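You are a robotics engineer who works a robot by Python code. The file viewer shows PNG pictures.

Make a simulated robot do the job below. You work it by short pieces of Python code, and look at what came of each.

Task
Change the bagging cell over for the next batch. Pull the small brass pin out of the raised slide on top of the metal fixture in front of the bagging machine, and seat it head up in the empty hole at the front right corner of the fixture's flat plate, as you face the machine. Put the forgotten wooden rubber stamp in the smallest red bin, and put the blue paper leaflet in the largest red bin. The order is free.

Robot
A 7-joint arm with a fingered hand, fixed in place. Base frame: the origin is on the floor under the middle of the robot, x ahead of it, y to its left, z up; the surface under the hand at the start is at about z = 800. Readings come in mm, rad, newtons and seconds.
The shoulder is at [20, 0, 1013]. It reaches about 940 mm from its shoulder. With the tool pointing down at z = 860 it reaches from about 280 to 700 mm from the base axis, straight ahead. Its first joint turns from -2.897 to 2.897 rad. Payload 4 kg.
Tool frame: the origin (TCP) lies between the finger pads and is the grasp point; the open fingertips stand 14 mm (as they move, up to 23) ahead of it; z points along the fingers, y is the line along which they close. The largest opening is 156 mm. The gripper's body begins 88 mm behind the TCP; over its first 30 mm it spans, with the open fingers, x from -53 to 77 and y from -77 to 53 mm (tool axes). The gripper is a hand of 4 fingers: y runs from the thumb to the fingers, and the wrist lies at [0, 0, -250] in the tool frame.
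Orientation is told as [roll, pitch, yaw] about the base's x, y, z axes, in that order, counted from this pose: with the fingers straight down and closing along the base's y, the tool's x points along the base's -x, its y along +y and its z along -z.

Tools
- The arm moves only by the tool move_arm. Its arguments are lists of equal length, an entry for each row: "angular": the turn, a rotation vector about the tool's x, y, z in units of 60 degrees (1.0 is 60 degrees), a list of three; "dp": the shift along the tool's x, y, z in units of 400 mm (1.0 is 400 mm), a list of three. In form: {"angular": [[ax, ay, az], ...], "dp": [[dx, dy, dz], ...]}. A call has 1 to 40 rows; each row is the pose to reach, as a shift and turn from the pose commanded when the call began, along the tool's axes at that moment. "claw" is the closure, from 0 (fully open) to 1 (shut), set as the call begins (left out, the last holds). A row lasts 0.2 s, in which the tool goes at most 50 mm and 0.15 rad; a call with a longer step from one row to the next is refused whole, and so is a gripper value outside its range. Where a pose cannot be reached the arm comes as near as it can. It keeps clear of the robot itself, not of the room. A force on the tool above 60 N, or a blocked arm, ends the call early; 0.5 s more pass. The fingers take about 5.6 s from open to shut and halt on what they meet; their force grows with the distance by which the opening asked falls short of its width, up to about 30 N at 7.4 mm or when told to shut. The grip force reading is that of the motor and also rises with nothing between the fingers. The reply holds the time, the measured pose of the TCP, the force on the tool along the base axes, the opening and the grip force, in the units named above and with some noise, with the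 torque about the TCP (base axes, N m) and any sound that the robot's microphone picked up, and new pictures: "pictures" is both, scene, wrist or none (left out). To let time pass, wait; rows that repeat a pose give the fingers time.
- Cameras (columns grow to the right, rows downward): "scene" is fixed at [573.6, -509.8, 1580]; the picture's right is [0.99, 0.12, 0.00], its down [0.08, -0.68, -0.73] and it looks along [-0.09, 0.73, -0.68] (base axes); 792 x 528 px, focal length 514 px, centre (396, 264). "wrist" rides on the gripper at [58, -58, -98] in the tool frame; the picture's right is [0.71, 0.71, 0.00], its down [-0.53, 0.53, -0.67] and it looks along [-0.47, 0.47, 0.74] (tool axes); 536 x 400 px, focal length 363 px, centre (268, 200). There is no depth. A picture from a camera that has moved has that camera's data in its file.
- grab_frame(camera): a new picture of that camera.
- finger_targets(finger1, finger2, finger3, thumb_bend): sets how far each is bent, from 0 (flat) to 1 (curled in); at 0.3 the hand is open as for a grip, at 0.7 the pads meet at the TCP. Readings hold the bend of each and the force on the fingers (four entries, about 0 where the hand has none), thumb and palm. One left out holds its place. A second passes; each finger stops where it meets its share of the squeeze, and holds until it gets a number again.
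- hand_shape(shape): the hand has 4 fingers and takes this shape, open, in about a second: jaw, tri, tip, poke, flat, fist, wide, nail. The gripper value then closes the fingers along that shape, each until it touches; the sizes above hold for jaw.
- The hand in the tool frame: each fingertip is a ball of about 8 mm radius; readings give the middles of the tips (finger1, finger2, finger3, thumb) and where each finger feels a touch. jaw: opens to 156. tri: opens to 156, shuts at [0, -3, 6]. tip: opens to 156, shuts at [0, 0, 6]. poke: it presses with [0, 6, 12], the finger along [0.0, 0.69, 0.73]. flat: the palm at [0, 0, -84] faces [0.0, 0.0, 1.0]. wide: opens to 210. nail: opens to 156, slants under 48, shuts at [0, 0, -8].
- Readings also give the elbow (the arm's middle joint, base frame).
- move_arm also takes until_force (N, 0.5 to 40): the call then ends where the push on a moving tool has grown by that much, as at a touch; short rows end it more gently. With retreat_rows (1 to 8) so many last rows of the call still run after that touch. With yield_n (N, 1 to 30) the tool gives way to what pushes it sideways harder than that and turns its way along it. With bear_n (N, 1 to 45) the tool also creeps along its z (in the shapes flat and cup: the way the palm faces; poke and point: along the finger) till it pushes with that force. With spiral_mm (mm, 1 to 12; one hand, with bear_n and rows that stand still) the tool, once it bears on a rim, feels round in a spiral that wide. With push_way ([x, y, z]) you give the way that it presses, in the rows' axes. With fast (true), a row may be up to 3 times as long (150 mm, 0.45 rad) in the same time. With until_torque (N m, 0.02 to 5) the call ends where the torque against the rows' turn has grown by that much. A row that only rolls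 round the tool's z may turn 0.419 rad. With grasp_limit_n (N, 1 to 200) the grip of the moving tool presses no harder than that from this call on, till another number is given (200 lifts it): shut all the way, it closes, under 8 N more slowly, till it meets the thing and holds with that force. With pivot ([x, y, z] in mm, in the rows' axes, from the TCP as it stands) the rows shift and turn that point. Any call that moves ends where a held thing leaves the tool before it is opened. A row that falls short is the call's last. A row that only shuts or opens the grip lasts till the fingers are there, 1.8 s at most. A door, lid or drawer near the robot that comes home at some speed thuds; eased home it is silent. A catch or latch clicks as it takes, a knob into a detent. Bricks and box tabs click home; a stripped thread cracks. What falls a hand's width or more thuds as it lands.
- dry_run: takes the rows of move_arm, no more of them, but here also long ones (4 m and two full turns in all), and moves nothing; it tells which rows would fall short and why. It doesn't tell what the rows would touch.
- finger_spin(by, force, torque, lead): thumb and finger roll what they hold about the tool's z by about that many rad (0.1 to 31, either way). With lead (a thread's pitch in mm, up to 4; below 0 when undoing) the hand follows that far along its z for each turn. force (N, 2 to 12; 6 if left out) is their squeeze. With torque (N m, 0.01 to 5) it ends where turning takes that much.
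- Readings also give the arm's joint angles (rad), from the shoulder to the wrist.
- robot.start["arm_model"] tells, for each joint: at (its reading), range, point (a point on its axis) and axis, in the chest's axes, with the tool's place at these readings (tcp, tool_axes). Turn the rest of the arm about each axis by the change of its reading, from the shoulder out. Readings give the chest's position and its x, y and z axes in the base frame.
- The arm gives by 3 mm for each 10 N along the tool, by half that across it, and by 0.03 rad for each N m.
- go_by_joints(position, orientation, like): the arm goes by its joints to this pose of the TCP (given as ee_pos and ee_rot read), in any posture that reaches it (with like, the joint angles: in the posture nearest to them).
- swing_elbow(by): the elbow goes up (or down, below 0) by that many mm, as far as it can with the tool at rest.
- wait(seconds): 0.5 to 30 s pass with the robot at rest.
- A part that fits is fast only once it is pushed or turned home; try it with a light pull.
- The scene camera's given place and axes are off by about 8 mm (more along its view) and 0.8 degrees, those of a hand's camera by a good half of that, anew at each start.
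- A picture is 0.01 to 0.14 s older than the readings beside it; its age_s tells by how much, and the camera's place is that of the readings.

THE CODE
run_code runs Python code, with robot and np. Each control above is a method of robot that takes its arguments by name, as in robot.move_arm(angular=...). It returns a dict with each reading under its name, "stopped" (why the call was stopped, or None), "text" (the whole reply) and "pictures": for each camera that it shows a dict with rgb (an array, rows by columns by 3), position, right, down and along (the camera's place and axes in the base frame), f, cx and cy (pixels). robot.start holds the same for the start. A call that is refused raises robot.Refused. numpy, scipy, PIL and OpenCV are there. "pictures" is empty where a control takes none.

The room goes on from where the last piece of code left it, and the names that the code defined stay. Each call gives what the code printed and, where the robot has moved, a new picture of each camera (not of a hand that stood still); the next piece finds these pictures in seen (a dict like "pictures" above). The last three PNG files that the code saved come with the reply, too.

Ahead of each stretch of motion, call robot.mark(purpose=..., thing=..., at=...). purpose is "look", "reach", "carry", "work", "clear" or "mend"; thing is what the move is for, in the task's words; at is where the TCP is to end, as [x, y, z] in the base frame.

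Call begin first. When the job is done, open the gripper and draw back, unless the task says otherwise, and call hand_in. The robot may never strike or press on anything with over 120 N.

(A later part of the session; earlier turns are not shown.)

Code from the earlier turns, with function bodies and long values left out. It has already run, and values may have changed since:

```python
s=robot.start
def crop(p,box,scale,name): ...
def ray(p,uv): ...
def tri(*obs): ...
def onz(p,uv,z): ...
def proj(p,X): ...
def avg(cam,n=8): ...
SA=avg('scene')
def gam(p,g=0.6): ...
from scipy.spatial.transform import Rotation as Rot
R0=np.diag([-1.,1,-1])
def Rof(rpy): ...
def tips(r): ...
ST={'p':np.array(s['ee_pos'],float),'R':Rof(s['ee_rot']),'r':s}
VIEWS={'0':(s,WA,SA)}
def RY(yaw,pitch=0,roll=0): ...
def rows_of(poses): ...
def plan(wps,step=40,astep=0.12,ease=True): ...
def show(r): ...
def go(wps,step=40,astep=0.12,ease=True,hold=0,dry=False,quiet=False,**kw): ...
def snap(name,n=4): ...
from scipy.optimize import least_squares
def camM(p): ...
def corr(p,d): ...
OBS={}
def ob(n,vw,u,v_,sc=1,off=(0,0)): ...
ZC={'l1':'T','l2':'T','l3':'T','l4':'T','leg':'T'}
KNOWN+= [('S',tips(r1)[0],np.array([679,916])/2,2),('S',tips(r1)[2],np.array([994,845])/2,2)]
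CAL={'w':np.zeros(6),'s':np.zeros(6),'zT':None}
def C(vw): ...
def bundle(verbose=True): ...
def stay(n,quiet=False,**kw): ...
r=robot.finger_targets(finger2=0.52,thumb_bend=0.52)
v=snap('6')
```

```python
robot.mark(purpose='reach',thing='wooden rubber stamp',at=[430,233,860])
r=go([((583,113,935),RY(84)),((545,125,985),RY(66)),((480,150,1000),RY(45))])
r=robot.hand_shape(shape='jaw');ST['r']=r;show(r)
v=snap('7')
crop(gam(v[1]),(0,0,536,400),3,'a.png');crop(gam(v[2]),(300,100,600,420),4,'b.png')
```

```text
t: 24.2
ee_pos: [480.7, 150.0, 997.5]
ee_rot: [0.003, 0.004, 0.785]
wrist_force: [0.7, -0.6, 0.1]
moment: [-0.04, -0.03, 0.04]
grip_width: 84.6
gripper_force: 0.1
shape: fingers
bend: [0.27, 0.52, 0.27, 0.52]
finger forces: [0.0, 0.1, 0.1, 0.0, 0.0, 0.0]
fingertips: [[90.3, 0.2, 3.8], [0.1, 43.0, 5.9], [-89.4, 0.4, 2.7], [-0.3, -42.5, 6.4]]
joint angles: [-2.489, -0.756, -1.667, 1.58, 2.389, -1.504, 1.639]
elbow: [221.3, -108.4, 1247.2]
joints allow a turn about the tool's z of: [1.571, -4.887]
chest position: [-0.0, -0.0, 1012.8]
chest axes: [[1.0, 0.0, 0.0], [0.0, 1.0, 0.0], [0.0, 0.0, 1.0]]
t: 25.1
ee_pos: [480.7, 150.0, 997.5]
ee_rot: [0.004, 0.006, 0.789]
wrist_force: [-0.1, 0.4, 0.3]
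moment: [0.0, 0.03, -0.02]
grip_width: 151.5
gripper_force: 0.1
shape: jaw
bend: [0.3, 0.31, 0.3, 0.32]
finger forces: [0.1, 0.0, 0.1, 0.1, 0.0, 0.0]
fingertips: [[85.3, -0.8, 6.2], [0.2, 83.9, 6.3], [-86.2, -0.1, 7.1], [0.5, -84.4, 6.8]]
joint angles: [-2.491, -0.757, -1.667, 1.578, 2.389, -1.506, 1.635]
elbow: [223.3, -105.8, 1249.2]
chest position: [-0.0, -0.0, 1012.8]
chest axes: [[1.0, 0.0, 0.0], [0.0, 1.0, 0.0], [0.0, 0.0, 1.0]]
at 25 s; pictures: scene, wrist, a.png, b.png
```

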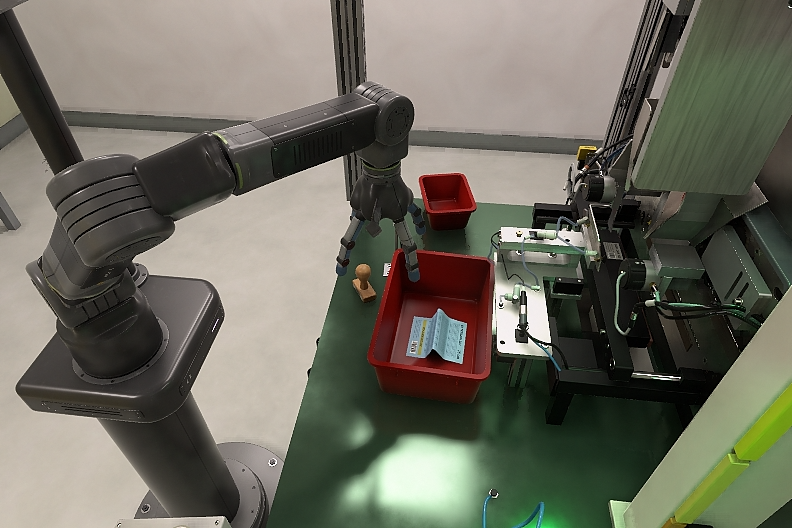

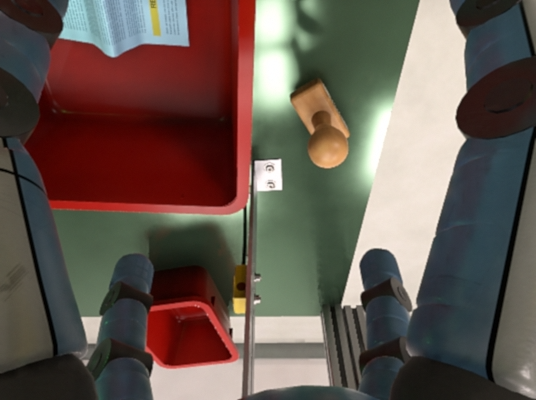

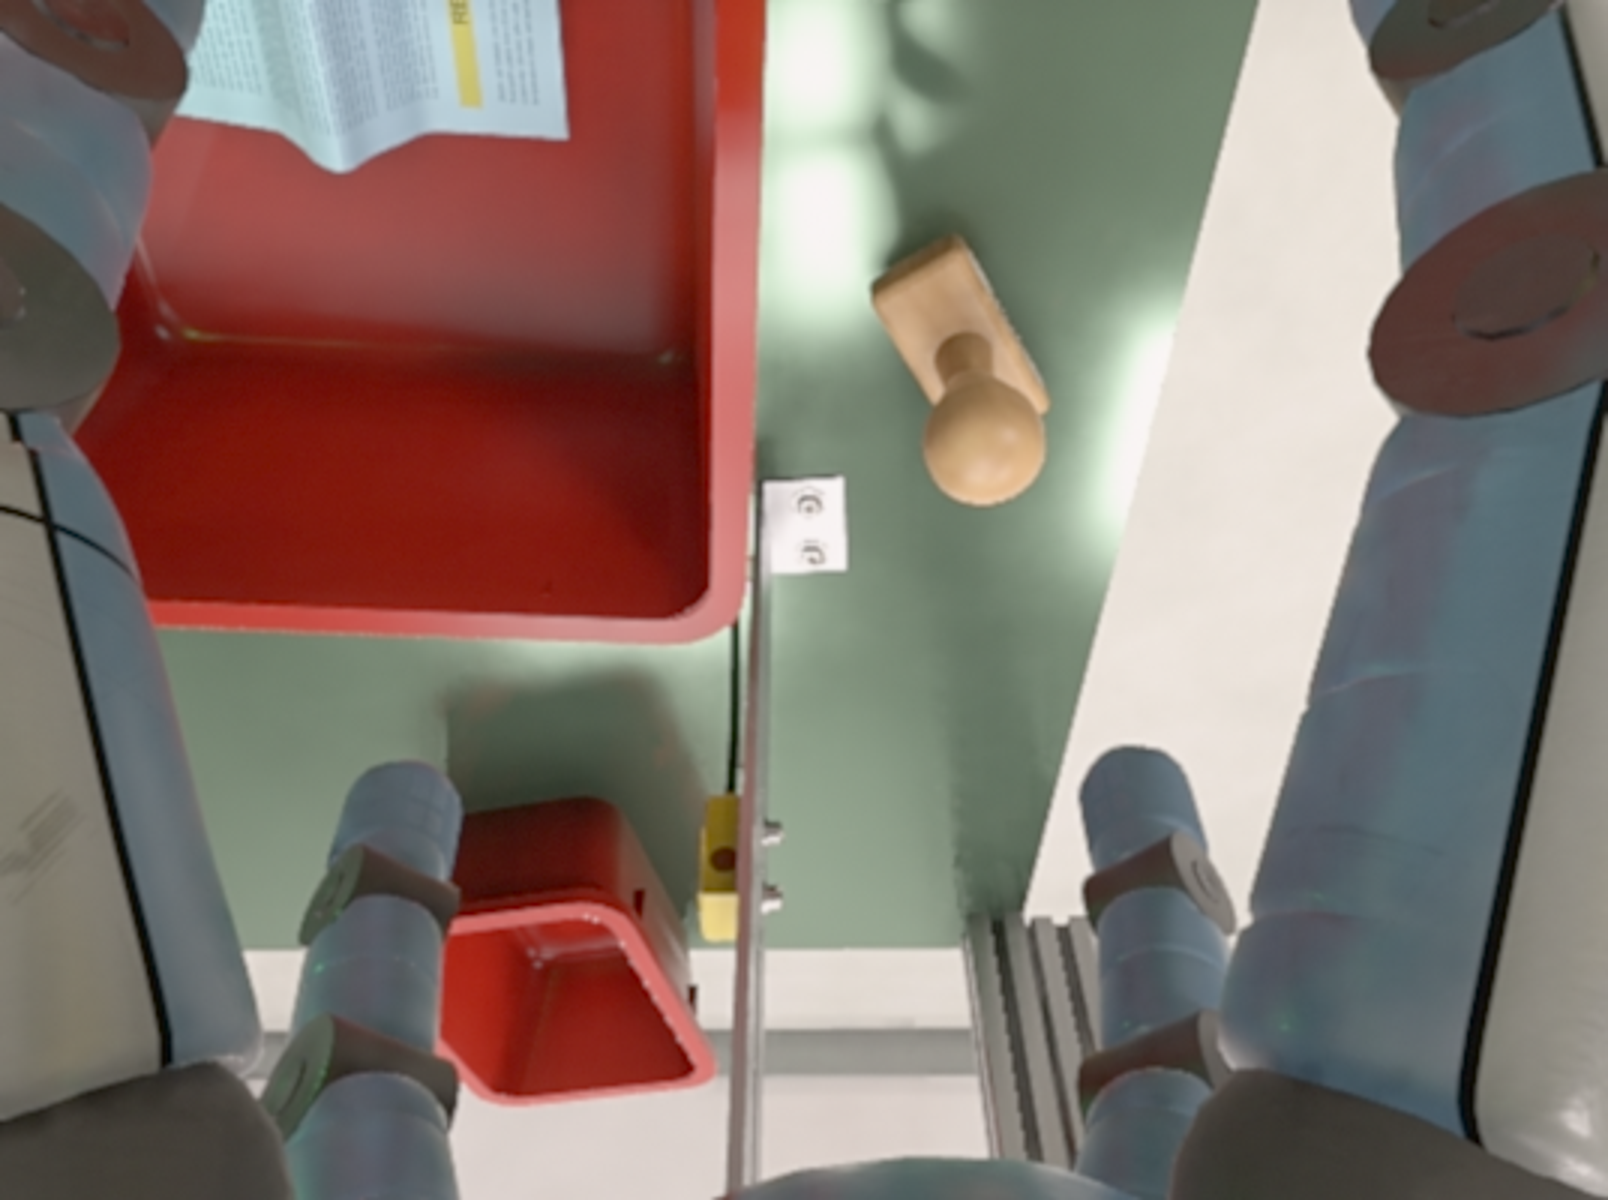

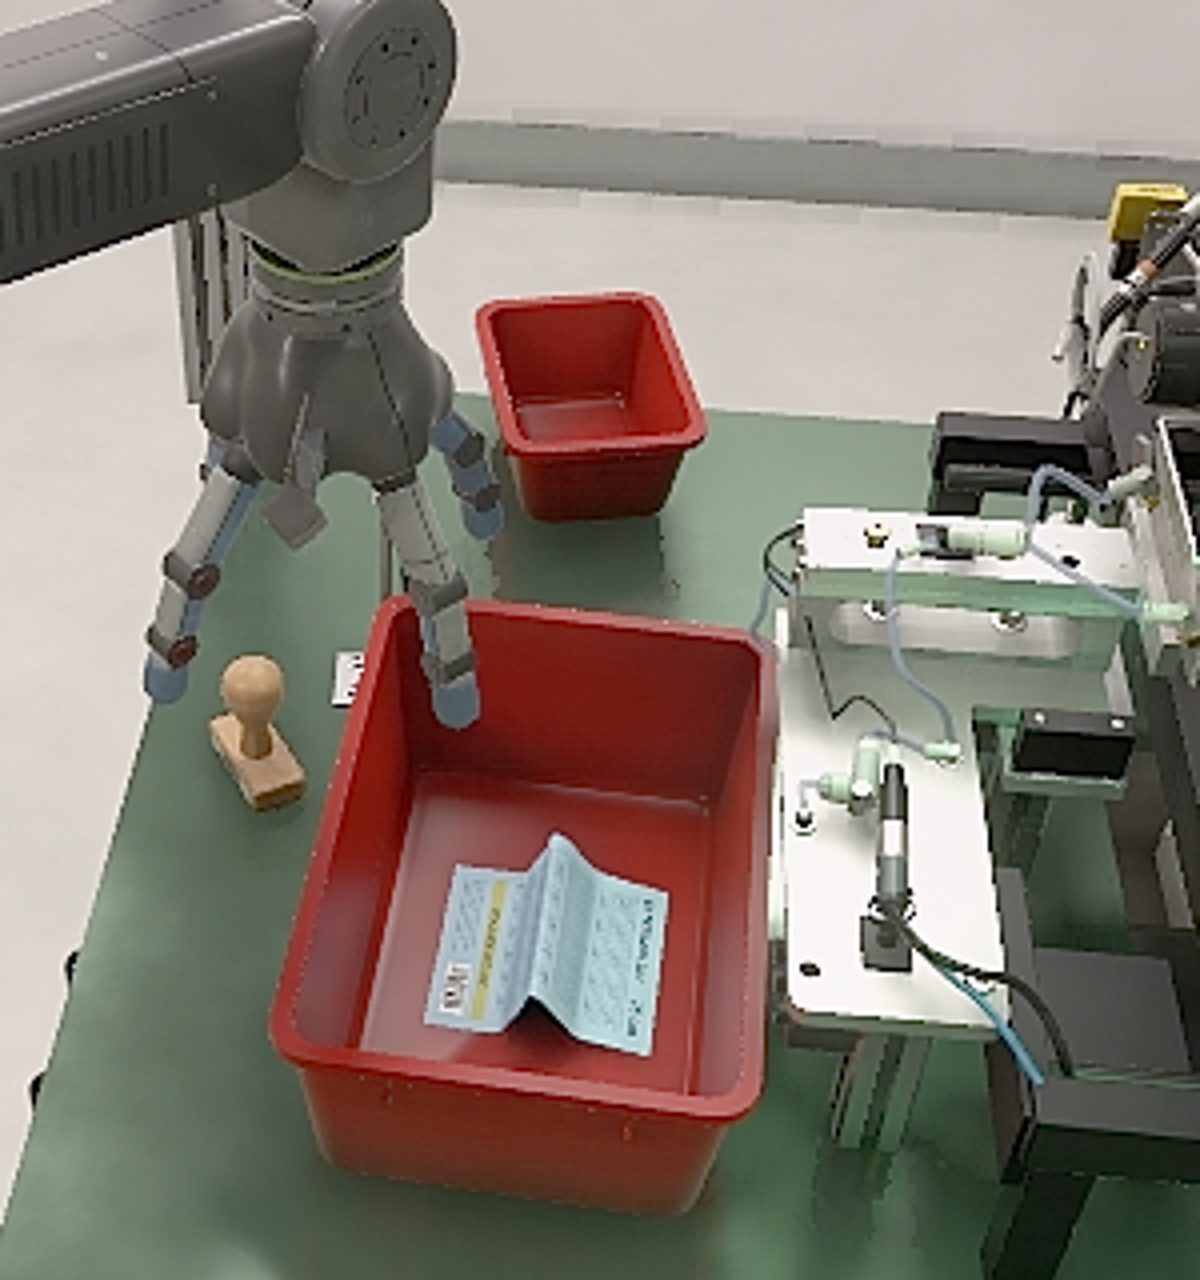

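```python
CAL['v']={}
def C(vw): return corr(SA,CAL['s']) if vw=='S' else corr(VIEWS[vw][1],CAL['w']+CAL['v'].get(vw,0))
def bundle(verbose=True,only=None):
    names=[n for n in OBS if len(OBS[n])>=2]
    vs=sorted({vw for n in names for vw in OBS[n] if vw!='S'});nv=len(vs)
    X0=np.array([tri(*[(C(vw),uv) for vw,uv in OBS[n].items()])[0] for n in names])
    def res(x,det=False):
        w,sc,zT=x[:6],x[6:12],x[12];V=x[13:13+6*nv].reshape(-1,6);X=x[13+6*nv:].reshape(-1,3);out=[];D={}
        cams={vw:corr(VIEWS[vw][1],w+V[i]) for i,vw in enumerate(vs)};cams['S']=corr(SA,sc)
        for n,P in zip(names,X):
            for vw,uv in OBS[n].items():
                e=proj(cams[vw],P)-uv;out+=list(e/0.6);D.setdefault(n,{})[vw]=e.round(1).tolist()
            if n in ZC: out.append((P[2]-zT)/0.7)
        for i,(vw,P,uv,sg) in enumerate(KNOWN):
            e=proj(cams[vw] if vw=='S' else corr(VIEWS[vw][1],w),P)-uv;out+=list(e/sg);D.setdefault('known',{})[vw+str(i)]=e.round(1).tolist()
        out+=list(w[:3]/3.5)+list(w[3:]/0.35)+list(sc[:3]/[6,6,10])+list(sc[3:]/0.6)+list((V/[.6,.6,.6,.12,.12,.12]).ravel())
        out.append((zT-CAL['zT'])/1.0)
        return D if det else np.array(out)
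    o=least_squares(res,np.r_[CAL['w'],CAL['s'],800,np.zeros(6*nv),X0.ravel()],loss='soft_l1',f_scale=2,max_nfev=25)
    CAL['w'],CAL['s']=o.x[:6],o.x[6:12];CAL['v']=dict(zip(vs,o.x[13:13+6*nv].reshape(-1,6)));PT=dict(zip(names,o.x[13+6*nv:].reshape(-1,3)))
    print('w',CAL['w'].round(2),'s',CAL['s'].round(2),'zT',o.x[12].round(1),'cost',round(o.cost,1))
    if verbose:
        D=res(o.x,True)
        for n in names:
            if only is None or n in only: print(n,PT[n].round(1),D[n])
        print(D.get('known'));print({k:a.round(2).tolist() for k,a in CAL['v'].items()})
    return PT
ob('knob','7',984,440,3);ob('pf_nl','7',844,476,3);ob('pf_fl','7',847,570,3)
ob('lf','7',569,139,3);ob('lf','S',456,864,4,(300,100))
ob('scr1','7',775,832,3);ob('scr1','S',446,447,6,(320,150));ob('scr2','7',775,898,3);ob('scr2','S',446,400,6,(320,150))
r7=VIEWS['7'][0];T=tips(r7)
KNOWN+=[('S',T[0],np.array([300+165/4,100+684/4]),2),('S',T[3],np.array([300+459/4,100+708/4]),2),('S',T[2],np.array([300+485/4,100+522/4]),2)]
PT=bundle()
for k,a,b in [('sb_nl',(645,378),(607,903)),('sb_fl',(598,158),(712,1078)),('sb_fr',(860,141),(492,1102)),('sb_in_fl',(655,310),(540,965)),('st1',(196,780),(1049,408)),('st2',(262,897),(958,240)),('st3',(338,866),(873,298))]:
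    print(k,tri((C('S'),np.array(a)/6+[320,150]),(C('7'),np.array(b)/3)))
for z in(880,890):print([onz(C('S'),np.array(a)/6+[320,150],z) for a in[(645,378),(935,358),(860,141),(598,158)]])
print('knob r',61/3/363.1*(PT['knob']-C('7')['position'])@C('7')['along'])
print('post',[onz(C('7'),np.array(a)/3,802) for a in[(763,480),(770,572)]],[onz(C('S'),(396.5,126),z) for z in(1120,1130,1140,1150)])
print('col',[onz(C('7'),np.array(a)/3,800) for a in[(970,915),(1025,915),(962,948)]])
print('bigrim',[onz(C('7'),np.array(a)/3,902) for a in[(765,20),(755,400),(745,590),(680,642)]])
```

```text
w [ 2.89  3.58 -4.47  0.08  0.33 -0.15] s [  5.52   3.87 -12.46   0.11   0.18   0.2 ] zT 800.3 cost 12.6
l1 [ 514.7 -101.2  800. ] {'S': [0.3, 0.2], '0': [-0.3, -0.0], '1': [0.2, 0.1], '2': [0.0, 0.0]}
l2 [608.7 -66.3 800.2] {'S': [-0.2, -0.4], '0': [0.1, -0.2], '1': [-0.0, -0.3], '2': [-0.2, 0.2]}
l3 [ 656.1 -198.5  800.3] {'S': [0.1, -0.2], '0': [0.1, 0.2], '1': [-0.0, -0.2]}
l4 [ 562.1 -233.1  800.2] {'S': [0.1, -0.2], '0': [-0.1, -0.2]}
hole [689.6   5.2 944. ] {'S': [-0.0, 0.0], '0': [0.0, 0.0]}
pin [ 717.5  202.1 1008.8] {'S': [0.0, 0.2], '0': [0.1, 0.2]}
hole2 [ 802.3  200.4 1001. ] {'S': [-0.0, -0.0], '0': [-0.0, -0.0]}
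knob [427.8 227.1 858.3] {'S': [-0.1, 0.5], '0': [-0.4, 0.0], '7': [0.1, 0.3]}
fit [ 690.  -171.7  805.2] {'S': [-0.0, 0.1], '0': [0.0, 0.1]}
binc [662.8 223.8 806.6] {'S': [0.0, -0.1], '0': [-0.1, -0.1]}
slide_nl [ 684.6  180.5 1003.4] {'S': [0.0, 0.1], '0': [0.1, 0.1]}
slide_fl [687.6 226.8 999.6] {'S': [-0.0, -0.1], '0': [-0.0, -0.1]}
pf_nl [461.3 279.5 799.9] {'S': [0.2, -0.1], '0': [0.2, 0.0], '7': [0.0, -0.1]}
pf_fl [459.  320.6 800.4] {'S': [0.0, 0.0], '0': [0.1, 0.1], '7': [-0.0, -0.1]}
leg [780.9 -42.8 800.3] {'S': [0.4, 0.2], '0': [-0.1, -1.0], '1': [0.2, 0.4]}
foot [ 860.9 -163.6  803. ] {'S': [-0.2, 0.5], '0': [0.2, 0.7]}
lf [538.4 168.4 802.6] {'7': [-0.1, 0.0], 'S': [-0.2, 0.1]}
scr1 [483.6 300.8 929.9] {'7': [-0.1, -0.2], 'S': [-0.1, -0.5]}
scr2 [483.4 300.7 949.8] {'7': [-0.1, -0.1], 'S': [-0.3, -0.4]}
{'S0': [1.1, -0.3], 'S1': [0.0, -0.1], 'S2': [0.3, 0.9], 'S3': [-1.0, 0.6], 'S4': [1.3, -0.3], 'S5': [-1.3, -0.7], 'S6': [-1.4, 0.3]}
{'0': [-0.08, -0.03, 0.05, 0.02, -0.0, -0.04], '1': [0.61, -0.09, -0.19, -0.0, 0.11, -0.01], '2': [-0.26, 0.37, -0.07, -0.05, -0.04, 0.02], '7': [-0.14, -0.13, 0.1, 0.04, -0.03, 0.02]}
sb_nl (array([546.3, 412.5, 879.2]), [0.0, 0.0])
sb_fl (array([516.4, 573.1, 870. ]), [0.4, 0.4])
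sb_fr (array([624.9, 601.7, 867.9]), [0.2, 0.2])
sb_in_fl (array([552.5, 370. , 934.5]), [6.2, 6.2])
st1 (array([401. , 242.3, 817.3]), [0.1, 0.1])
st2 (array([433.3, 190.4, 815.5]), [0.3, 0.3])
st3 (array([456.4, 207.3, 816.1]), [0.4, 0.4])
[array([546.4, 411.4, 880. ]), array([654.9, 436.2, 880. ]), array([624. , 583.1, 880. ]), array([517. , 558.3, 880. ])]
[array([546.8, 398.2, 890. ]), array([653.8, 422.7, 890. ]), array([623.4, 567.5, 890. ]), array([517.9, 543. , 890. ])]
knob r 16.212331828092932
post [array([488.6, 279.8, 802. ]), array([486.9, 320.3, 802. ])] [array([ 482.1,  355.8, 1120. ]), array([ 484.2,  337. , 1130. ]), array([ 486.3,  318.2, 1140. ]), array([ 488.4,  299.4, 1150. ])]
col [array([389.8, 547.4, 800. ]), array([362.2, 547.7, 800. ]), array([390.7, 578.4, 800. ])]
bigrim [array([483.4, 115.1, 902. ]), array([486.8, 188.1, 902. ]), array([490.5, 241.5, 902. ]), array([507.5, 259. , 902. ])]
at 25 s; pictures: none, as the robot has not moved
```

```python
AM=s['arm_model'];CH=np.array([0,0,1012.8])
def fk(q):
    R=np.eye(3);t=np.zeros(3);pts=[];axs=[]
    for i in range(7):
        p=np.array(AM['point'][i]);a=np.array(AM['axis'][i]);a=a/np.linalg.norm(a)
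        pts.append(R@p+t+CH);axs.append(R@a)
        Ri=Rot.from_rotvec(a*(q[i]-AM['at'][i])).as_matrix()
        t=t+R@(p-Ri@p);R=R@Ri
    return R@np.array(AM['tcp'])+t+CH,R@np.array(AM['tool_axes']).T,np.array(pts),np.array(axs)
LO,HI=np.array(AM['range']).T
def ik(p,Rt,q):
    q=np.array(q,float)
    for it in range(30):
        x,R,pts,axs=fk(q);e=np.r_[(p-x)/300,Rot.from_matrix(Rt@R.T).as_rotvec()]
        if np.linalg.norm(e)<1e-3:break
        J=np.vstack([np.cross(axs,x-pts).T/300,axs.T])
        q=np.clip(q+J.T@np.linalg.solve(J@J.T+1e-3*np.eye(6),e),LO,HI)
    return q,np.linalg.norm(e)
def RT(yaw,tilt,az): # lean the tool's z by tilt toward azimuth az
    a=np.radians(az);return Rot.from_rotvec(np.radians(tilt)*np.array([np.sin(a),-np.cos(a),0])).as_matrix()@RY(yaw)
BOX={'post':([483,279,800],[491,322,1150]),'sensor':([488,285,920],[503,318,960]),'col':([328,547,800],[392,610,2000]),'bigbinL':([484,-30,800],[500,260,904])}
def bd(P,b): return np.linalg.norm(np.maximum(0,np.maximum(np.array(b[0])-P,P-np.array(b[1]))),axis=-1)
def body(q):
    x,R,pts,axs=fk(q);L=lambda a,b,n=12:np.linspace(a,b,n)
    return {'fore':(L(pts[4],pts[5],20),48),'wrist':(L(pts[5]-axs[5]*20,pts[5]+axs[5]*20),55),'elbow':(L(pts[3],pts[4]),70),'neck':(L(pts[5],x-R[:,2]*150),45),'palm':(L(x-R[:,2]*125,x-R[:,2]*50),58),'tips':(L(x-R[:,2]*40,x-R[:,2]*10),42),'cam':(L(x+R@[58,-58,-98],x+R@[64,-64,-108]),22)}
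def check(wps,q=None,every=1):
    q=np.array(ST['r']['joint angles'] if q is None else q)
    for i,(p,R) in enumerate(plan(wps)):
        q,e=ik(p,R,q);B=body(q)
        m={k:min((round(float(bd(P,b).min()-rad)),n) for n,(P,rad) in B.items()) for k,b in BOX.items()}
        if i%every==0: print(p.round(),q.round(2),'el',fk(q)[2][3].round(),round(e,3),{k:a for k,a in m.items() if a[0]<70})
    return q
print(fk(r7['joint angles'])[0],r7['ee_pos'],fk(r7['joint angles'])[2][3])
for q4 in(0.035,.2,.35,.5,.7,.9): 
    q=np.array(r7['joint angles']);q[3]=q4;P=fk(q)[2];print(q4,np.linalg.norm(P[5]-P[1]))
Rs=RT(40,24,12)
q=check([((405,205,950),Rs),((428,226,856),Rs),((415,230,930),Rs),((400,320,965),Rs),((440,430,965),Rs),((520,480,965),Rs),((582,492,950),Rs),((584,493,862),Rs)])
```

```text
[480.03068545 150.58922922 997.90203072] [480.7, 150.0, 997.5] [ 222.53153874 -107.54123971 1247.05364696]
0.035 691.1753091696678
0.2 693.986014813401
0.35 692.4571183870536
0.5 687.047013246104
0.7 673.8523300399257
0.9 653.9479887916814
[468. 156. 999.] [-2.43 -0.72 -1.62  1.66  2.4  -1.45  1.68] el [ 208. -112. 1257.] 0.0 {'post': (67, 'palm'), 'bigbinL': (65, 'tips')}
[446. 168. 995.] [-2.33 -0.66 -1.53  1.8   2.4  -1.33  1.76] el [ 183. -118. 1271.] 0.0 {'post': (62, 'palm'), 'bigbinL': (66, 'tips')}
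[422. 184. 982.] [-2.2  -0.58 -1.41  1.98  2.37 -1.15  1.88] el [ 152. -119. 1288.] 0.0 {'post': (64, 'palm'), 'bigbinL': (67, 'tips')}
[408. 198. 963.] [-2.11 -0.51 -1.32  2.13  2.3  -0.98  2.03] el [ 129. -113. 1301.] 0.0 {'post': (67, 'palm'), 'bigbinL': (63, 'tips')}
[407. 210. 936.] [-2.13 -0.44 -1.37  2.22  2.23 -0.82  2.16] el [ 121.  -91. 1311.] 0.001 {'post': (63, 'palm'), 'bigbinL': (49, 'tips')}
[416. 217. 899.] [-2.36 -0.38 -1.64  2.23  2.2  -0.7   2.21] el [ 134.  -61. 1314.] 0.001 {'post': (51, 'palm'), 'sensor': (59, 'palm'), 'bigbinL': (30, 'tips')}
[426. 224. 861.] [-2.61 -0.41 -1.91  2.22  2.08 -0.63  2.31] el [ 160.  -41. 1306.] 0.0 {'post': (39, 'palm'), 'sensor': (47, 'palm'), 'bigbinL': (20, 'palm')}
[423. 228. 889.] [-2.51 -0.37 -1.79  2.2   2.2  -0.67  2.22] el [ 142.  -44. 1314.] 0.0 {'post': (39, 'palm'), 'sensor': (47, 'palm'), 'bigbinL': (23, 'tips')}
[416. 230. 927.] [-2.31 -0.31 -1.57  2.17  2.35 -0.73  2.09] el [ 114.  -47. 1323.] 0.0 {'post': (44, 'palm'), 'sensor': (53, 'palm'), 'bigbinL': (37, 'tips')}
[407. 257. 951.] [-2.37 -0.29 -1.55  2.11  2.4  -0.8   2.11] el [ 112.  -38. 1325.] 0.0 {'post': (41, 'palm'), 'sensor': (48, 'tips'), 'bigbinL': (57, 'tips')}
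[401. 295. 962.] [-2.62 -0.29 -1.71  2.02  2.41 -0.86  2.16] el [ 122.  -16. 1324.] 0.0 {'post': (43, 'palm'), 'sensor': (49, 'tips')}
[401. 334. 965.] [-2.86 -0.38 -1.84  1.92  2.32 -0.94  2.26] el [ 1.540e+02 -1.000e+00  1.312e+03] 0.002 {'post': (44, 'palm'), 'sensor': (51, 'tips')}
[410. 372. 965.] [-2.86 -0.74 -1.67  1.8   1.96 -1.23  2.46] el [ 243.  -25. 1252.] 0.178 {'post': (7, 'palm'), 'sensor': (15, 'tips')}
[426. 408. 965.] [-2.86 -0.94 -1.6   1.68  1.78 -1.4   2.49] el [ 284.  -37. 1204.] 0.421 {'post': (-43, 'palm'), 'sensor': (-27, 'tips'), 'bigbinL': (48, 'tips')}
[449. 440. 965.] [-2.86 -1.04 -1.58  1.57  1.69 -1.48  2.47] el [ 300.  -42. 1177.] 0.638 {'post': (-58, 'palm'), 'sensor': (-12, 'tips'), 'bigbinL': (41, 'tips')}
[481. 463. 965.] [-2.86 -1.1  -1.57  1.46  1.63 -1.52  2.42] el [ 310.  -44. 1160.] 0.809 {'post': (-42, 'neck'), 'sensor': (16, 'palm'), 'bigbinL': (58, 'tips')}
[517. 479. 965.] [-2.86 -1.15 -1.57  1.35  1.58 -1.54  2.36] el [ 316.  -46. 1146.] 0.954 {'post': (-17, 'wrist'), 'sensor': (54, 'palm')}
[555. 487. 961.] [-2.86 -1.18 -1.56  1.3   1.55 -1.54  2.3 ] el [ 320.  -47. 1137.] 1.148 {'post': (-10, 'wrist')}
[583. 492. 941.] [-2.86 -1.19 -1.57  1.45  1.55 -1.51  2.35] el [ 320.  -47. 1135.] 1.412 {'post': (-45, 'wrist'), 'sensor': (16, 'palm'), 'bigbinL': (48, 'palm')}
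[584. 493. 901.] [-2.86 -1.3  -1.57  1.36  1.43 -1.49  2.33] el [ 332.  -51. 1099.] 1.284 {'post': (-26, 'wrist'), 'sensor': (45, 'palm'), 'bigbinL': (62, 'palm')}
[584. 493. 875.] [-2.86 -1.37 -1.57  1.3   1.37 -1.48  2.31] el [ 337.  -52. 1077.] 1.189 {'post': (3, 'wrist'), 'sensor': (63, 'palm')}
[584. 493. 862.] [-2.86 -1.4  -1.57  1.27  1.34 -1.47  2.3 ] el [ 339.  -53. 1067.] 1.137 {'post': (17, 'wrist')}
at 25 s; pictures: none, as the robot has not moved
```

```python
W=[((405,205,950),Rs),((428,226,856),Rs),((415,230,930),Rs),((400,320,965),Rs),((440,430,965),Rs),((520,480,965),Rs),((582,492,950),Rs),((584,493,862),Rs)]
go(W,dry=True)
go([((717,202,1060),RT(10,25,10)),((717,202,1012),RT(10,25,10))],dry=True)
def ik(p,Rt,q,lo=None,hi=None):
    q=np.array(q,float);lo=LO if lo is None else lo;hi=HI if hi is None else hi
    for it in range(40):
        x,R,pts,axs=fk(q);e=np.r_[(p-x)/300,Rot.from_matrix(Rt@R.T).as_rotvec()]
        if np.linalg.norm(e)<1e-3:break
        J=np.vstack([np.cross(axs,x-pts).T/300,axs.T])
        for _ in range(2):
            dq=J.T@np.linalg.solve(J@J.T+1e-3*np.eye(6),e)
            bad=((q<=lo+1e-6)&(dq<0))|((q>=hi-1e-6)&(dq>0))
            if not bad.any():break
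            J[:,bad]=0
        q=np.clip(q+dq*min(1,0.4/np.abs(dq).max()),lo,hi)
    return q,np.linalg.norm(e)
q0=np.array(ST['r']['joint angles'])
for P,R in [((400,185,990),Rs),((370,170,1000),Rs)]:
  for seed in [(0.9,0.5,1.8,2.1,2.3,-1,2),(0.3,0.3,2.3,2.1,2.6,-1,2),(1.5,0.3,2.2,2.1,2.6,-1,2)]:
    q1,e=ik(np.array(P,float),R,seed);print(P,q1.round(2),round(e,3),fk(q1)[2][3].round())
    print('   ',[fk(q0+(q1-q0)*t)[0].round().tolist() for t in np.linspace(0,1,9)])
```

```text
22 would fall short: row 13, 14, 15, 16, 17, 18, 19, 20, 21, 22 (row 13: joint 1 at its end (1 is at the shoulder); short by 21.0 mm and 0.017 rad; another posture of the arm reaches the last pose)
fingertips at the last pose, as now bent (base frame): [[525.0, 440.0, 825.0], [534.0, 559.0, 839.0], [644.0, 548.0, 886.0], [637.0, 428.0, 871.0]]
11 would fall short: row 5, 6, 7, 8, 9, 10, 11 (row 5: joint 1 at its end (1 is at the shoulder); short by 12.0 mm and 0.017 rad; another posture of the arm reaches the last pose)
fingertips at the last pose, as now bent (base frame): [[642.0, 189.0, 969.0], [705.0, 286.0, 1004.0], [796.0, 216.0, 1041.0], [734.0, 119.0, 1004.0]]
(400, 185, 990) [ 1.23  0.54  2.03  2.19  2.27 -1.    2.07] 0.0 [ 103. -134. 1300.]
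    [[480.0, 151.0, 998.0], [469.0, 116.0, 1133.0], [435.0, 120.0, 1208.0], [418.0, 154.0, 1202.0], [426.0, 181.0, 1129.0], [432.0, 184.0, 1030.0], [420.0, 181.0, 953.0], [404.0, 186.0, 937.0], [400.0, 185.0, 990.0]]
(400, 185, 990) [ 0.96  0.93  2.    2.19  1.94 -1.33  2.28] 0.0 [ 192. -186. 1221.]
    [[480.0, 151.0, 998.0], [464.0, 120.0, 1137.0], [427.0, 134.0, 1201.0], [414.0, 174.0, 1176.0], [422.0, 196.0, 1083.0], [419.0, 193.0, 972.0], [397.0, 192.0, 898.0], [384.0, 202.0, 902.0], [400.0, 185.0, 990.0]]
(400, 185, 990) [ 1.49  0.35  2.18  2.19  2.51 -0.86  1.88] 0.0 [  58.  -88. 1326.]
    [[480.0, 151.0, 998.0], [469.0, 113.0, 1135.0], [431.0, 113.0, 1218.0], [410.0, 148.0, 1220.0], [418.0, 179.0, 1154.0], [428.0, 184.0, 1058.0], [422.0, 181.0, 980.0], [408.0, 183.0, 955.0], [400.0, 185.0, 990.0]]
(370, 170, 1000) [ 1.36  0.62  2.2   2.26  2.27 -1.06  2.1 ] 0.0 [  86. -162. 1290.]
    [[480.0, 151.0, 998.0], [464.0, 116.0, 1135.0], [426.0, 123.0, 1203.0], [409.0, 158.0, 1184.0], [416.0, 178.0, 1099.0], [412.0, 174.0, 996.0], [391.0, 171.0, 929.0], [373.0, 177.0, 931.0], [370.0, 170.0, 1000.0]]
(370, 170, 1000) [ 1.02  1.    2.12  2.26  1.95 -1.42  2.32] 0.0 [ 186. -207. 1206.]
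    [[480.0, 151.0, 998.0], [458.0, 122.0, 1137.0], [417.0, 139.0, 1194.0], [403.0, 177.0, 1158.0], [406.0, 193.0, 1058.0], [394.0, 186.0, 948.0], [364.0, 185.0, 885.0], [352.0, 195.0, 903.0], [370.0, 170.0, 1000.0]]
(370, 170, 1000) [ 1.56  0.49  2.31  2.26  2.43 -0.95  1.97] 0.001 [  49. -131. 1312.]
    [[480.0, 151.0, 998.0], [464.0, 113.0, 1137.0], [424.0, 119.0, 1210.0], [406.0, 154.0, 1195.0], [413.0, 176.0, 1113.0], [413.0, 173.0, 1012.0], [394.0, 170.0, 945.0], [377.0, 174.0, 943.0], [370.0, 170.0, 1000.0]]
at 25 s; pictures: scene, wrist
```

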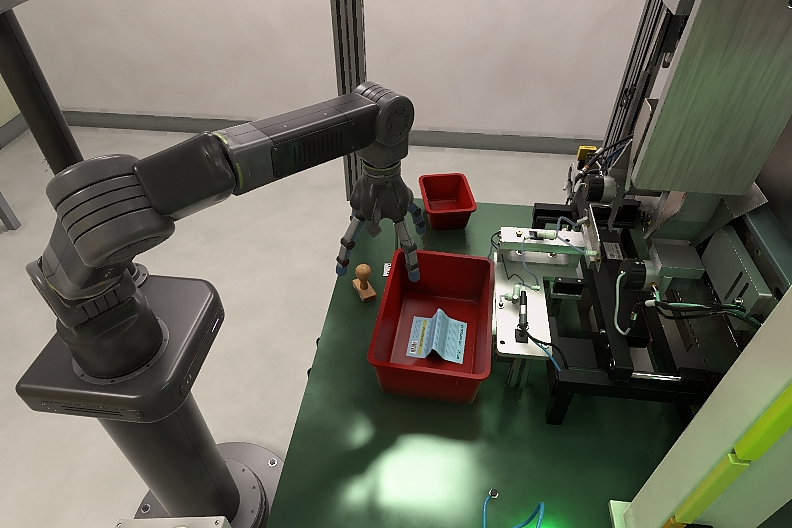

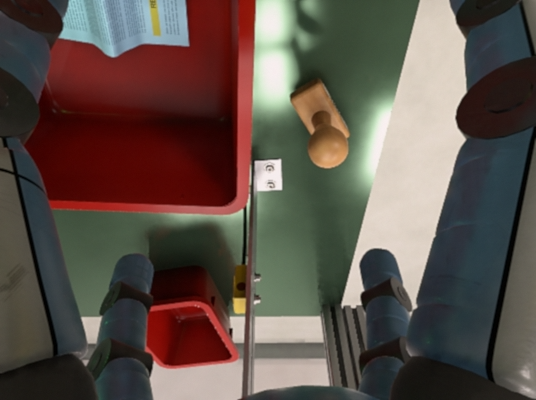

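```python
BOX['bigbin']=([484,-30,800],[690,260,904]);BOX['stamp']=([400,190,800],[456,260,876])
def ikq2(P,R,q2,seed):
    lo=LO.copy();hi=HI.copy();lo[1]=hi[1]=q2;sd=np.array(seed,float);sd[1]=q2
    return ik(np.array(P,float),R,sd,lo,hi)
def jpath(q0,q1,r=86):
    a,b=fk(q0)[0],fk(q1)[0];dev=0;zmin=1e9;cl={k:1e9 for k in BOX}
    for t in np.linspace(0,1,25):
        x,R,_,_=fk(q0+(q1-q0)*t);u=np.clip((x-a)@(b-a)/((b-a)@(b-a)),0,1);dev=max(dev,np.linalg.norm(x-a-u*(b-a)));zmin=min(zmin,x[2])
        T=x+np.array([[r,0,6],[0,r,6],[-r,0,6],[0,-r,6]])@R.T
        for k,bx in BOX.items(): cl[k]=min(cl[k],round(float(bd(T,bx).min()-10)))
    return round(dev),round(zmin),cl
for P in[(400,160,1000),(380,160,1000),(380,180,1020),(360,170,1000)]:
    for q2 in(0.15,0.25,0.35):
        q1,e=ikq2(P,Rs,q2,(1.3,0.3,2.0,2.1,2.6,-1,2))
        if e<0.003: print(P,q1.round(2),jpath(q0,q1))
```

```text
(400, 160, 1000) [ 1.73  0.35  2.34  2.2   2.6  -0.85  1.75] (234, 955, {'post': 36, 'sensor': 54, 'col': 309, 'bigbinL': 48, 'bigbin': 48, 'stamp': 51})
(380, 160, 1000) [ 1.96  0.35  2.56  2.25  2.67 -0.84  1.72] (234, 949, {'post': 35, 'sensor': 55, 'col': 308, 'bigbinL': 44, 'bigbin': 44, 'stamp': 60})
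(380, 180, 1020) [ 1.82  0.35  2.5   2.18  2.64 -0.91  1.79] (224, 967, {'post': 23, 'sensor': 43, 'col': 289, 'bigbinL': 62, 'bigbin': 62, 'stamp': 70})
at 25 s; pictures: none, as the robot has not moved
```

```python
for P in[(380,160,1040),(380,150,1070),(400,160,1040)]:
    for q2 in(0.45,0.6,0.75):
        q1,e=ikq2(P,Rs,q2,(1.3,0.3,2.0,2.1,2.6,-1,2))
        if e<0.003: print(P,q1.round(2),jpath(q0,q1))
for Pa in[(420,150,1010),(400,140,1020)]:
    qa=q0
    for p,R in plan([(Pa,Rs)]): qa,e=ik(p,R,qa)
    print('A',Pa,qa.round(2))
    for P in[(400,190,1000),(400,190,970)]:
        for q2 in(0.3,0.45,0.6):
            q1,e=ikq2(P,Rs,q2,(1.3,0.3,2.0,2.1,2.6,-1,2))
            if e<0.003: print(P,q1.round(2),jpath(qa,q1,40))
```

```text
(380, 160, 1040) [ 1.74  0.45  2.43  2.17  2.57 -1.    1.8 ] (193, 967, {'post': 32, 'sensor': 51, 'col': 306, 'bigbinL': 56, 'bigbin': 56, 'stamp': 69})
(380, 160, 1040) [ 1.44  0.6   2.27  2.17  2.36 -1.12  1.97] (182, 951, {'post': 28, 'sensor': 45, 'col': 302, 'bigbinL': 40, 'bigbin': 40, 'stamp': 57})
(380, 160, 1040) [ 1.26  0.75  2.2   2.17  2.2  -1.26  2.09] (175, 933, {'post': 22, 'sensor': 39, 'col': 293, 'bigbinL': 31, 'bigbin': 31, 'stamp': 35})
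(380, 150, 1070) [ 1.86  0.45  2.53  2.11  2.64 -1.07  1.71] (169, 986, {'post': 35, 'sensor': 57, 'col': 311, 'bigbinL': 72, 'bigbin': 72, 'stamp': 83})
(380, 150, 1070) [ 1.51  0.6   2.33  2.11  2.42 -1.18  1.9 ] (157, 970, {'post': 28, 'sensor': 45, 'col': 305, 'bigbinL': 53, 'bigbin': 53, 'stamp': 70})
(380, 150, 1070) [ 1.3   0.75  2.26  2.11  2.25 -1.32  2.03] (149, 953, {'post': 20, 'sensor': 37, 'col': 293, 'bigbinL': 40, 'bigbin': 40, 'stamp': 52})
(400, 160, 1040) [ 1.59  0.45  2.29  2.12  2.52 -1.01  1.81] (194, 974, {'post': 31, 'sensor': 47, 'col': 306, 'bigbinL': 60, 'bigbin': 60, 'stamp': 64})
(400, 160, 1040) [ 1.36  0.6   2.17  2.12  2.33 -1.13  1.96] (184, 957, {'post': 26, 'sensor': 39, 'col': 302, 'bigbinL': 39, 'bigbin': 39, 'stamp': 49})
(400, 160, 1040) [ 1.2   0.75  2.13  2.12  2.18 -1.25  2.07] (176, 938, {'post': 19, 'sensor': 31, 'col': 295, 'bigbinL': 23, 'bigbin': 23, 'stamp': 40})
A (420, 150, 1010) [-1.83 -0.6  -1.09  2.14  2.28 -1.04  1.95]
(400, 190, 1000) [ 1.6   0.3   2.28  2.16  2.6  -0.85  1.82] (92, 936, {'post': 72, 'sensor': 84, 'col': 315, 'bigbinL': 53, 'bigbin': 53, 'stamp': 35})
(400, 190, 1000) [ 1.32  0.45  2.09  2.16  2.39 -0.95  1.99] (81, 922, {'post': 73, 'sensor': 82, 'col': 315, 'bigbinL': 48, 'bigbin': 48, 'stamp': 24})
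(400, 190, 1000) [ 1.16  0.6   2.02  2.16  2.22 -1.07  2.11] (97, 904, {'post': 72, 'sensor': 81, 'col': 313, 'bigbinL': 46, 'bigbin': 46, 'stamp': 14})
(400, 190, 970) [ 1.47  0.3   2.14  2.22  2.52 -0.78  1.89] (85, 920, {'post': 73, 'sensor': 82, 'col': 316, 'bigbinL': 47, 'bigbin': 47, 'stamp': 23})
(400, 190, 970) [ 1.25  0.45  2.    2.22  2.32 -0.89  2.05] (77, 905, {'post': 73, 'sensor': 82, 'col': 316, 'bigbinL': 42, 'bigbin': 42, 'stamp': 14})
(400, 190, 970) [ 1.12  0.6   1.95  2.22  2.16 -1.    2.16] (85, 887, {'post': 73, 'sensor': 82, 'col': 315, 'bigbinL': 41, 'bigbin': 41, 'stamp': -2})
A (400, 140, 1020) [-1.73 -0.64 -0.98  2.19  2.29 -1.09  1.95]
(400, 190, 1000) [ 1.6   0.3   2.28  2.16  2.6  -0.85  1.82] (82, 934, {'post': 72, 'sensor': 85, 'col': 315, 'bigbinL': 56, 'bigbin': 56, 'stamp': 37})
(400, 190, 1000) [ 1.32  0.45  2.09  2.16  2.39 -0.95  1.99] (80, 922, {'post': 73, 'sensor': 84, 'col': 316, 'bigbinL': 53, 'bigbin': 53, 'stamp': 29})
(400, 190, 1000) [ 1.16  0.6   2.02  2.16  2.22 -1.07  2.11] (96, 907, {'post': 73, 'sensor': 82, 'col': 313, 'bigbinL': 53, 'bigbin': 53, 'stamp': 16})
(400, 190, 970) [ 1.47  0.3   2.14  2.22  2.52 -0.78  1.89] (76, 919, {'post': 73, 'sensor': 82, 'col': 316, 'bigbinL': 51, 'bigbin': 51, 'stamp': 25})
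(400, 190, 970) [ 1.25  0.45  2.    2.22  2.32 -0.89  2.05] (68, 905, {'post': 73, 'sensor': 82, 'col': 316, 'bigbinL': 48, 'bigbin': 48, 'stamp': 18})
(400, 190, 970) [ 1.12  0.6   1.95  2.22  2.16 -1.    2.16] (83, 890, {'post': 73, 'sensor': 82, 'col': 316, 'bigbinL': 47, 'bigbin': 47, 'stamp': 0})
at 25 s; pictures: none, as the robot has not moved
```

```python
robot.mark(purpose='reach',thing='wooden rubber stamp',at=[428,226,858])
r=go([((440,145,1005),RT(42,15,12))],claw=0.62)
v=snap('8')
qa=np.array(r['joint angles'])
for P in[(395,185,1000),(395,180,1020),(395,175,1040)]:
    for q2 in(0.3,0.4,0.5):
        q1,e=ikq2(P,Rs,q2,(1.3,0.3,2.0,2.1,2.6,-1,2))
        if e<0.003: print(P,q1.round(2),jpath(qa,q1,40))
```

```text
t: 26.7
ee_pos: [440.1, 144.5, 1005.8]
ee_rot: [-0.133, -0.224, 0.746]
wrist_force: [-0.6, 0.0, 0.9]
moment: [0.03, -0.02, 0.01]
grip_width: 70.8
gripper_force: 1.5
shape: jaw
bend: [0.53, 0.53, 0.53, 0.5]
finger forces: [0.1, 0.0, 0.0, 0.0, 0.0, 0.0]
fingertips: [[41.5, -0.2, 7.1], [-0.1, 39.6, 7.0], [-40.7, -0.6, 6.6], [-0.2, -46.0, 7.2]]
joint angles: [-2.063, -0.616, -1.33, 1.962, 2.354, -1.194, 1.801]
elbow: [140.0, -142.5, 1283.6]
joints allow a turn about the tool's z of: [1.571, -5.061]
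chest position: [-0.0, -0.0, 1012.8]
chest axes: [[1.0, 0.0, 0.0], [0.0, 1.0, 0.0], [0.0, 0.0, 1.0]]
(395, 185, 1000) [ 1.71  0.3   2.36  2.18  2.62 -0.85  1.8 ] (132, 942, {'post': 79, 'sensor': 89, 'col': 321, 'bigbinL': 56, 'bigbin': 56, 'stamp': 43})
(395, 185, 1000) [ 1.46  0.4   2.19  2.18  2.47 -0.91  1.92] (123, 933, {'post': 79, 'sensor': 88, 'col': 320, 'bigbinL': 51, 'bigbin': 51, 'stamp': 34})
(395, 185, 1000) [ 1.31  0.5   2.1   2.18  2.34 -0.99  2.02] (117, 921, {'post': 78, 'sensor': 87, 'col': 319, 'bigbinL': 47, 'bigbin': 47, 'stamp': 25})
(395, 180, 1020) [ 1.85  0.3   2.48  2.15  2.69 -0.89  1.73] (129, 952, {'post': 82, 'sensor': 92, 'col': 325, 'bigbinL': 61, 'bigbin': 61, 'stamp': 51})
(395, 180, 1020) [ 1.55  0.4   2.26  2.15  2.52 -0.95  1.87] (120, 944, {'post': 81, 'sensor': 90, 'col': 325, 'bigbinL': 56, 'bigbin': 56, 'stamp': 43})
(395, 180, 1020) [ 1.38  0.5   2.16  2.15  2.39 -1.03  1.97] (113, 933, {'post': 80, 'sensor': 89, 'col': 323, 'bigbinL': 51, 'bigbin': 51, 'stamp': 34})
(395, 175, 1040) [ 1.63  0.4   2.33  2.11  2.56 -0.99  1.81] (104, 955, {'post': 83, 'sensor': 92, 'col': 329, 'bigbinL': 61, 'bigbin': 61, 'stamp': 52})
(395, 175, 1040) [ 1.43  0.5   2.22  2.11  2.43 -1.07  1.92] (98, 943, {'post': 81, 'sensor': 89, 'col': 326, 'bigbinL': 56, 'bigbin': 56, 'stamp': 43})
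at 27 s; pictures: scene, wrist
```

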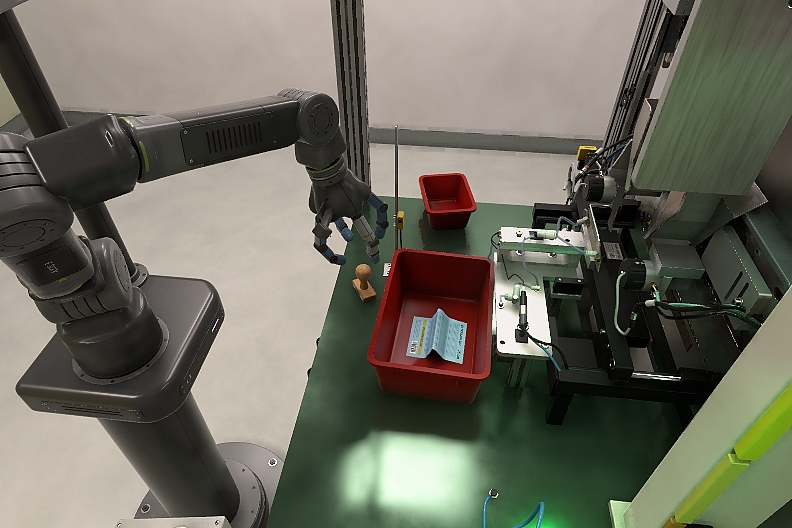

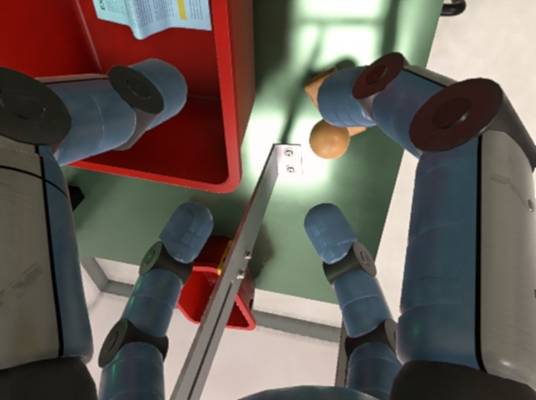

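```python
def rpy(R): return Rot.from_matrix(R@R0.T).as_euler('xyz')
print(rpy(ST['R']))
best=None
for P in[(400,190,965),(400,190,980),(395,175,1040)]:
    for q2 in(0.2,0.25,0.35):
        q1,e=ikq2(P,Rs,q2,(1.3,0.3,2.0,2.1,2.6,-1,2))
        if e<0.003: print(P,q1.round(2),jpath(qa,q1,40))
P=(400,190,970);q1,e=ikq2(P,Rs,0.23,(1.3,0.3,2.0,2.1,2.6,-1,2));print(q1,e,jpath(qa,q1,40))
try:
    r=robot.go_by_joints(position=list(P),orientation=rpy(Rs).tolist(),like=q1.tolist());show(r)
    ST.update(p=np.array(P,float),R=Rs,r=r)
    v=snap('9');crop(gam(v[1]),(0,0,536,400),3,'a.png')
except robot.Refused as ex: print('refused',ex)
```

```text
[-0.13318154 -0.22606446  0.74817863]
(400, 190, 965) [ 1.76  0.2   2.37  2.22  2.69 -0.71  1.76] (136, 932, {'post': 73, 'sensor': 81, 'col': 316, 'bigbinL': 49, 'bigbin': 49, 'stamp': 33})
(400, 190, 965) [ 1.57  0.25  2.21  2.22  2.59 -0.74  1.84] (129, 930, {'post': 73, 'sensor': 82, 'col': 316, 'bigbinL': 47, 'bigbin': 47, 'stamp': 30})
(400, 190, 965) [ 1.36  0.35  2.05  2.22  2.44 -0.81  1.96] (120, 921, {'post': 73, 'sensor': 82, 'col': 316, 'bigbinL': 42, 'bigbin': 42, 'stamp': 21})
(400, 190, 980) [ 1.91  0.2   2.51  2.2   2.74 -0.75  1.71] (141, 939, {'post': 72, 'sensor': 82, 'col': 315, 'bigbinL': 53, 'bigbin': 53, 'stamp': 39})
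(400, 190, 980) [ 1.66  0.25  2.3   2.2   2.64 -0.78  1.8 ] (133, 938, {'post': 73, 'sensor': 82, 'col': 316, 'bigbinL': 51, 'bigbin': 51, 'stamp': 37})
(400, 190, 980) [ 1.41  0.35  2.11  2.2   2.47 -0.84  1.93] (123, 930, {'post': 73, 'sensor': 81, 'col': 316, 'bigbinL': 46, 'bigbin': 46, 'stamp': 29})
(395, 175, 1040) [ 1.77  0.35  2.43  2.11  2.65 -0.96  1.74] (108, 959, {'post': 84, 'sensor': 93, 'col': 329, 'bigbinL': 64, 'bigbin': 64, 'stamp': 57})
[ 1.67114335  0.23        2.29816692  2.2162709   2.6436335  -0.74271237
  1.79313615] 9.264733471083303e-06 (133, 933, {'post': 73, 'sensor': 82, 'col': 316, 'bigbinL': 49, 'bigbin': 49, 'stamp': 33})
t: 35.5
ee_pos: [400.2, 189.3, 970.7]
ee_rot: [-0.207, -0.366, 0.74]
wrist_force: [-0.2, -0.4, 0.0]
moment: [0.01, -0.02, 0.0]
grip_width: 58.3
gripper_force: 0.0
shape: jaw
bend: [0.55, 0.55, 0.55, 0.55]
finger forces: [0.0, 0.0, 0.0, 0.0, 0.0, 0.0]
fingertips: [[36.7, 0.6, 6.9], [-0.2, 37.0, 6.3], [-36.6, -0.1, 5.4], [0.4, -37.6, 7.1]]
joint angles: [1.532, 0.269, 2.183, 2.215, 2.571, -0.768, 1.848]
elbow: [51.7, -63.2, 1332.5]
chest position: [-0.0, -0.0, 1012.8]
chest axes: [[1.0, 0.0, 0.0], [0.0, 1.0, 0.0], [0.0, 0.0, 1.0]]
at 36 s; pictures: scene, wrist, a.png
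```

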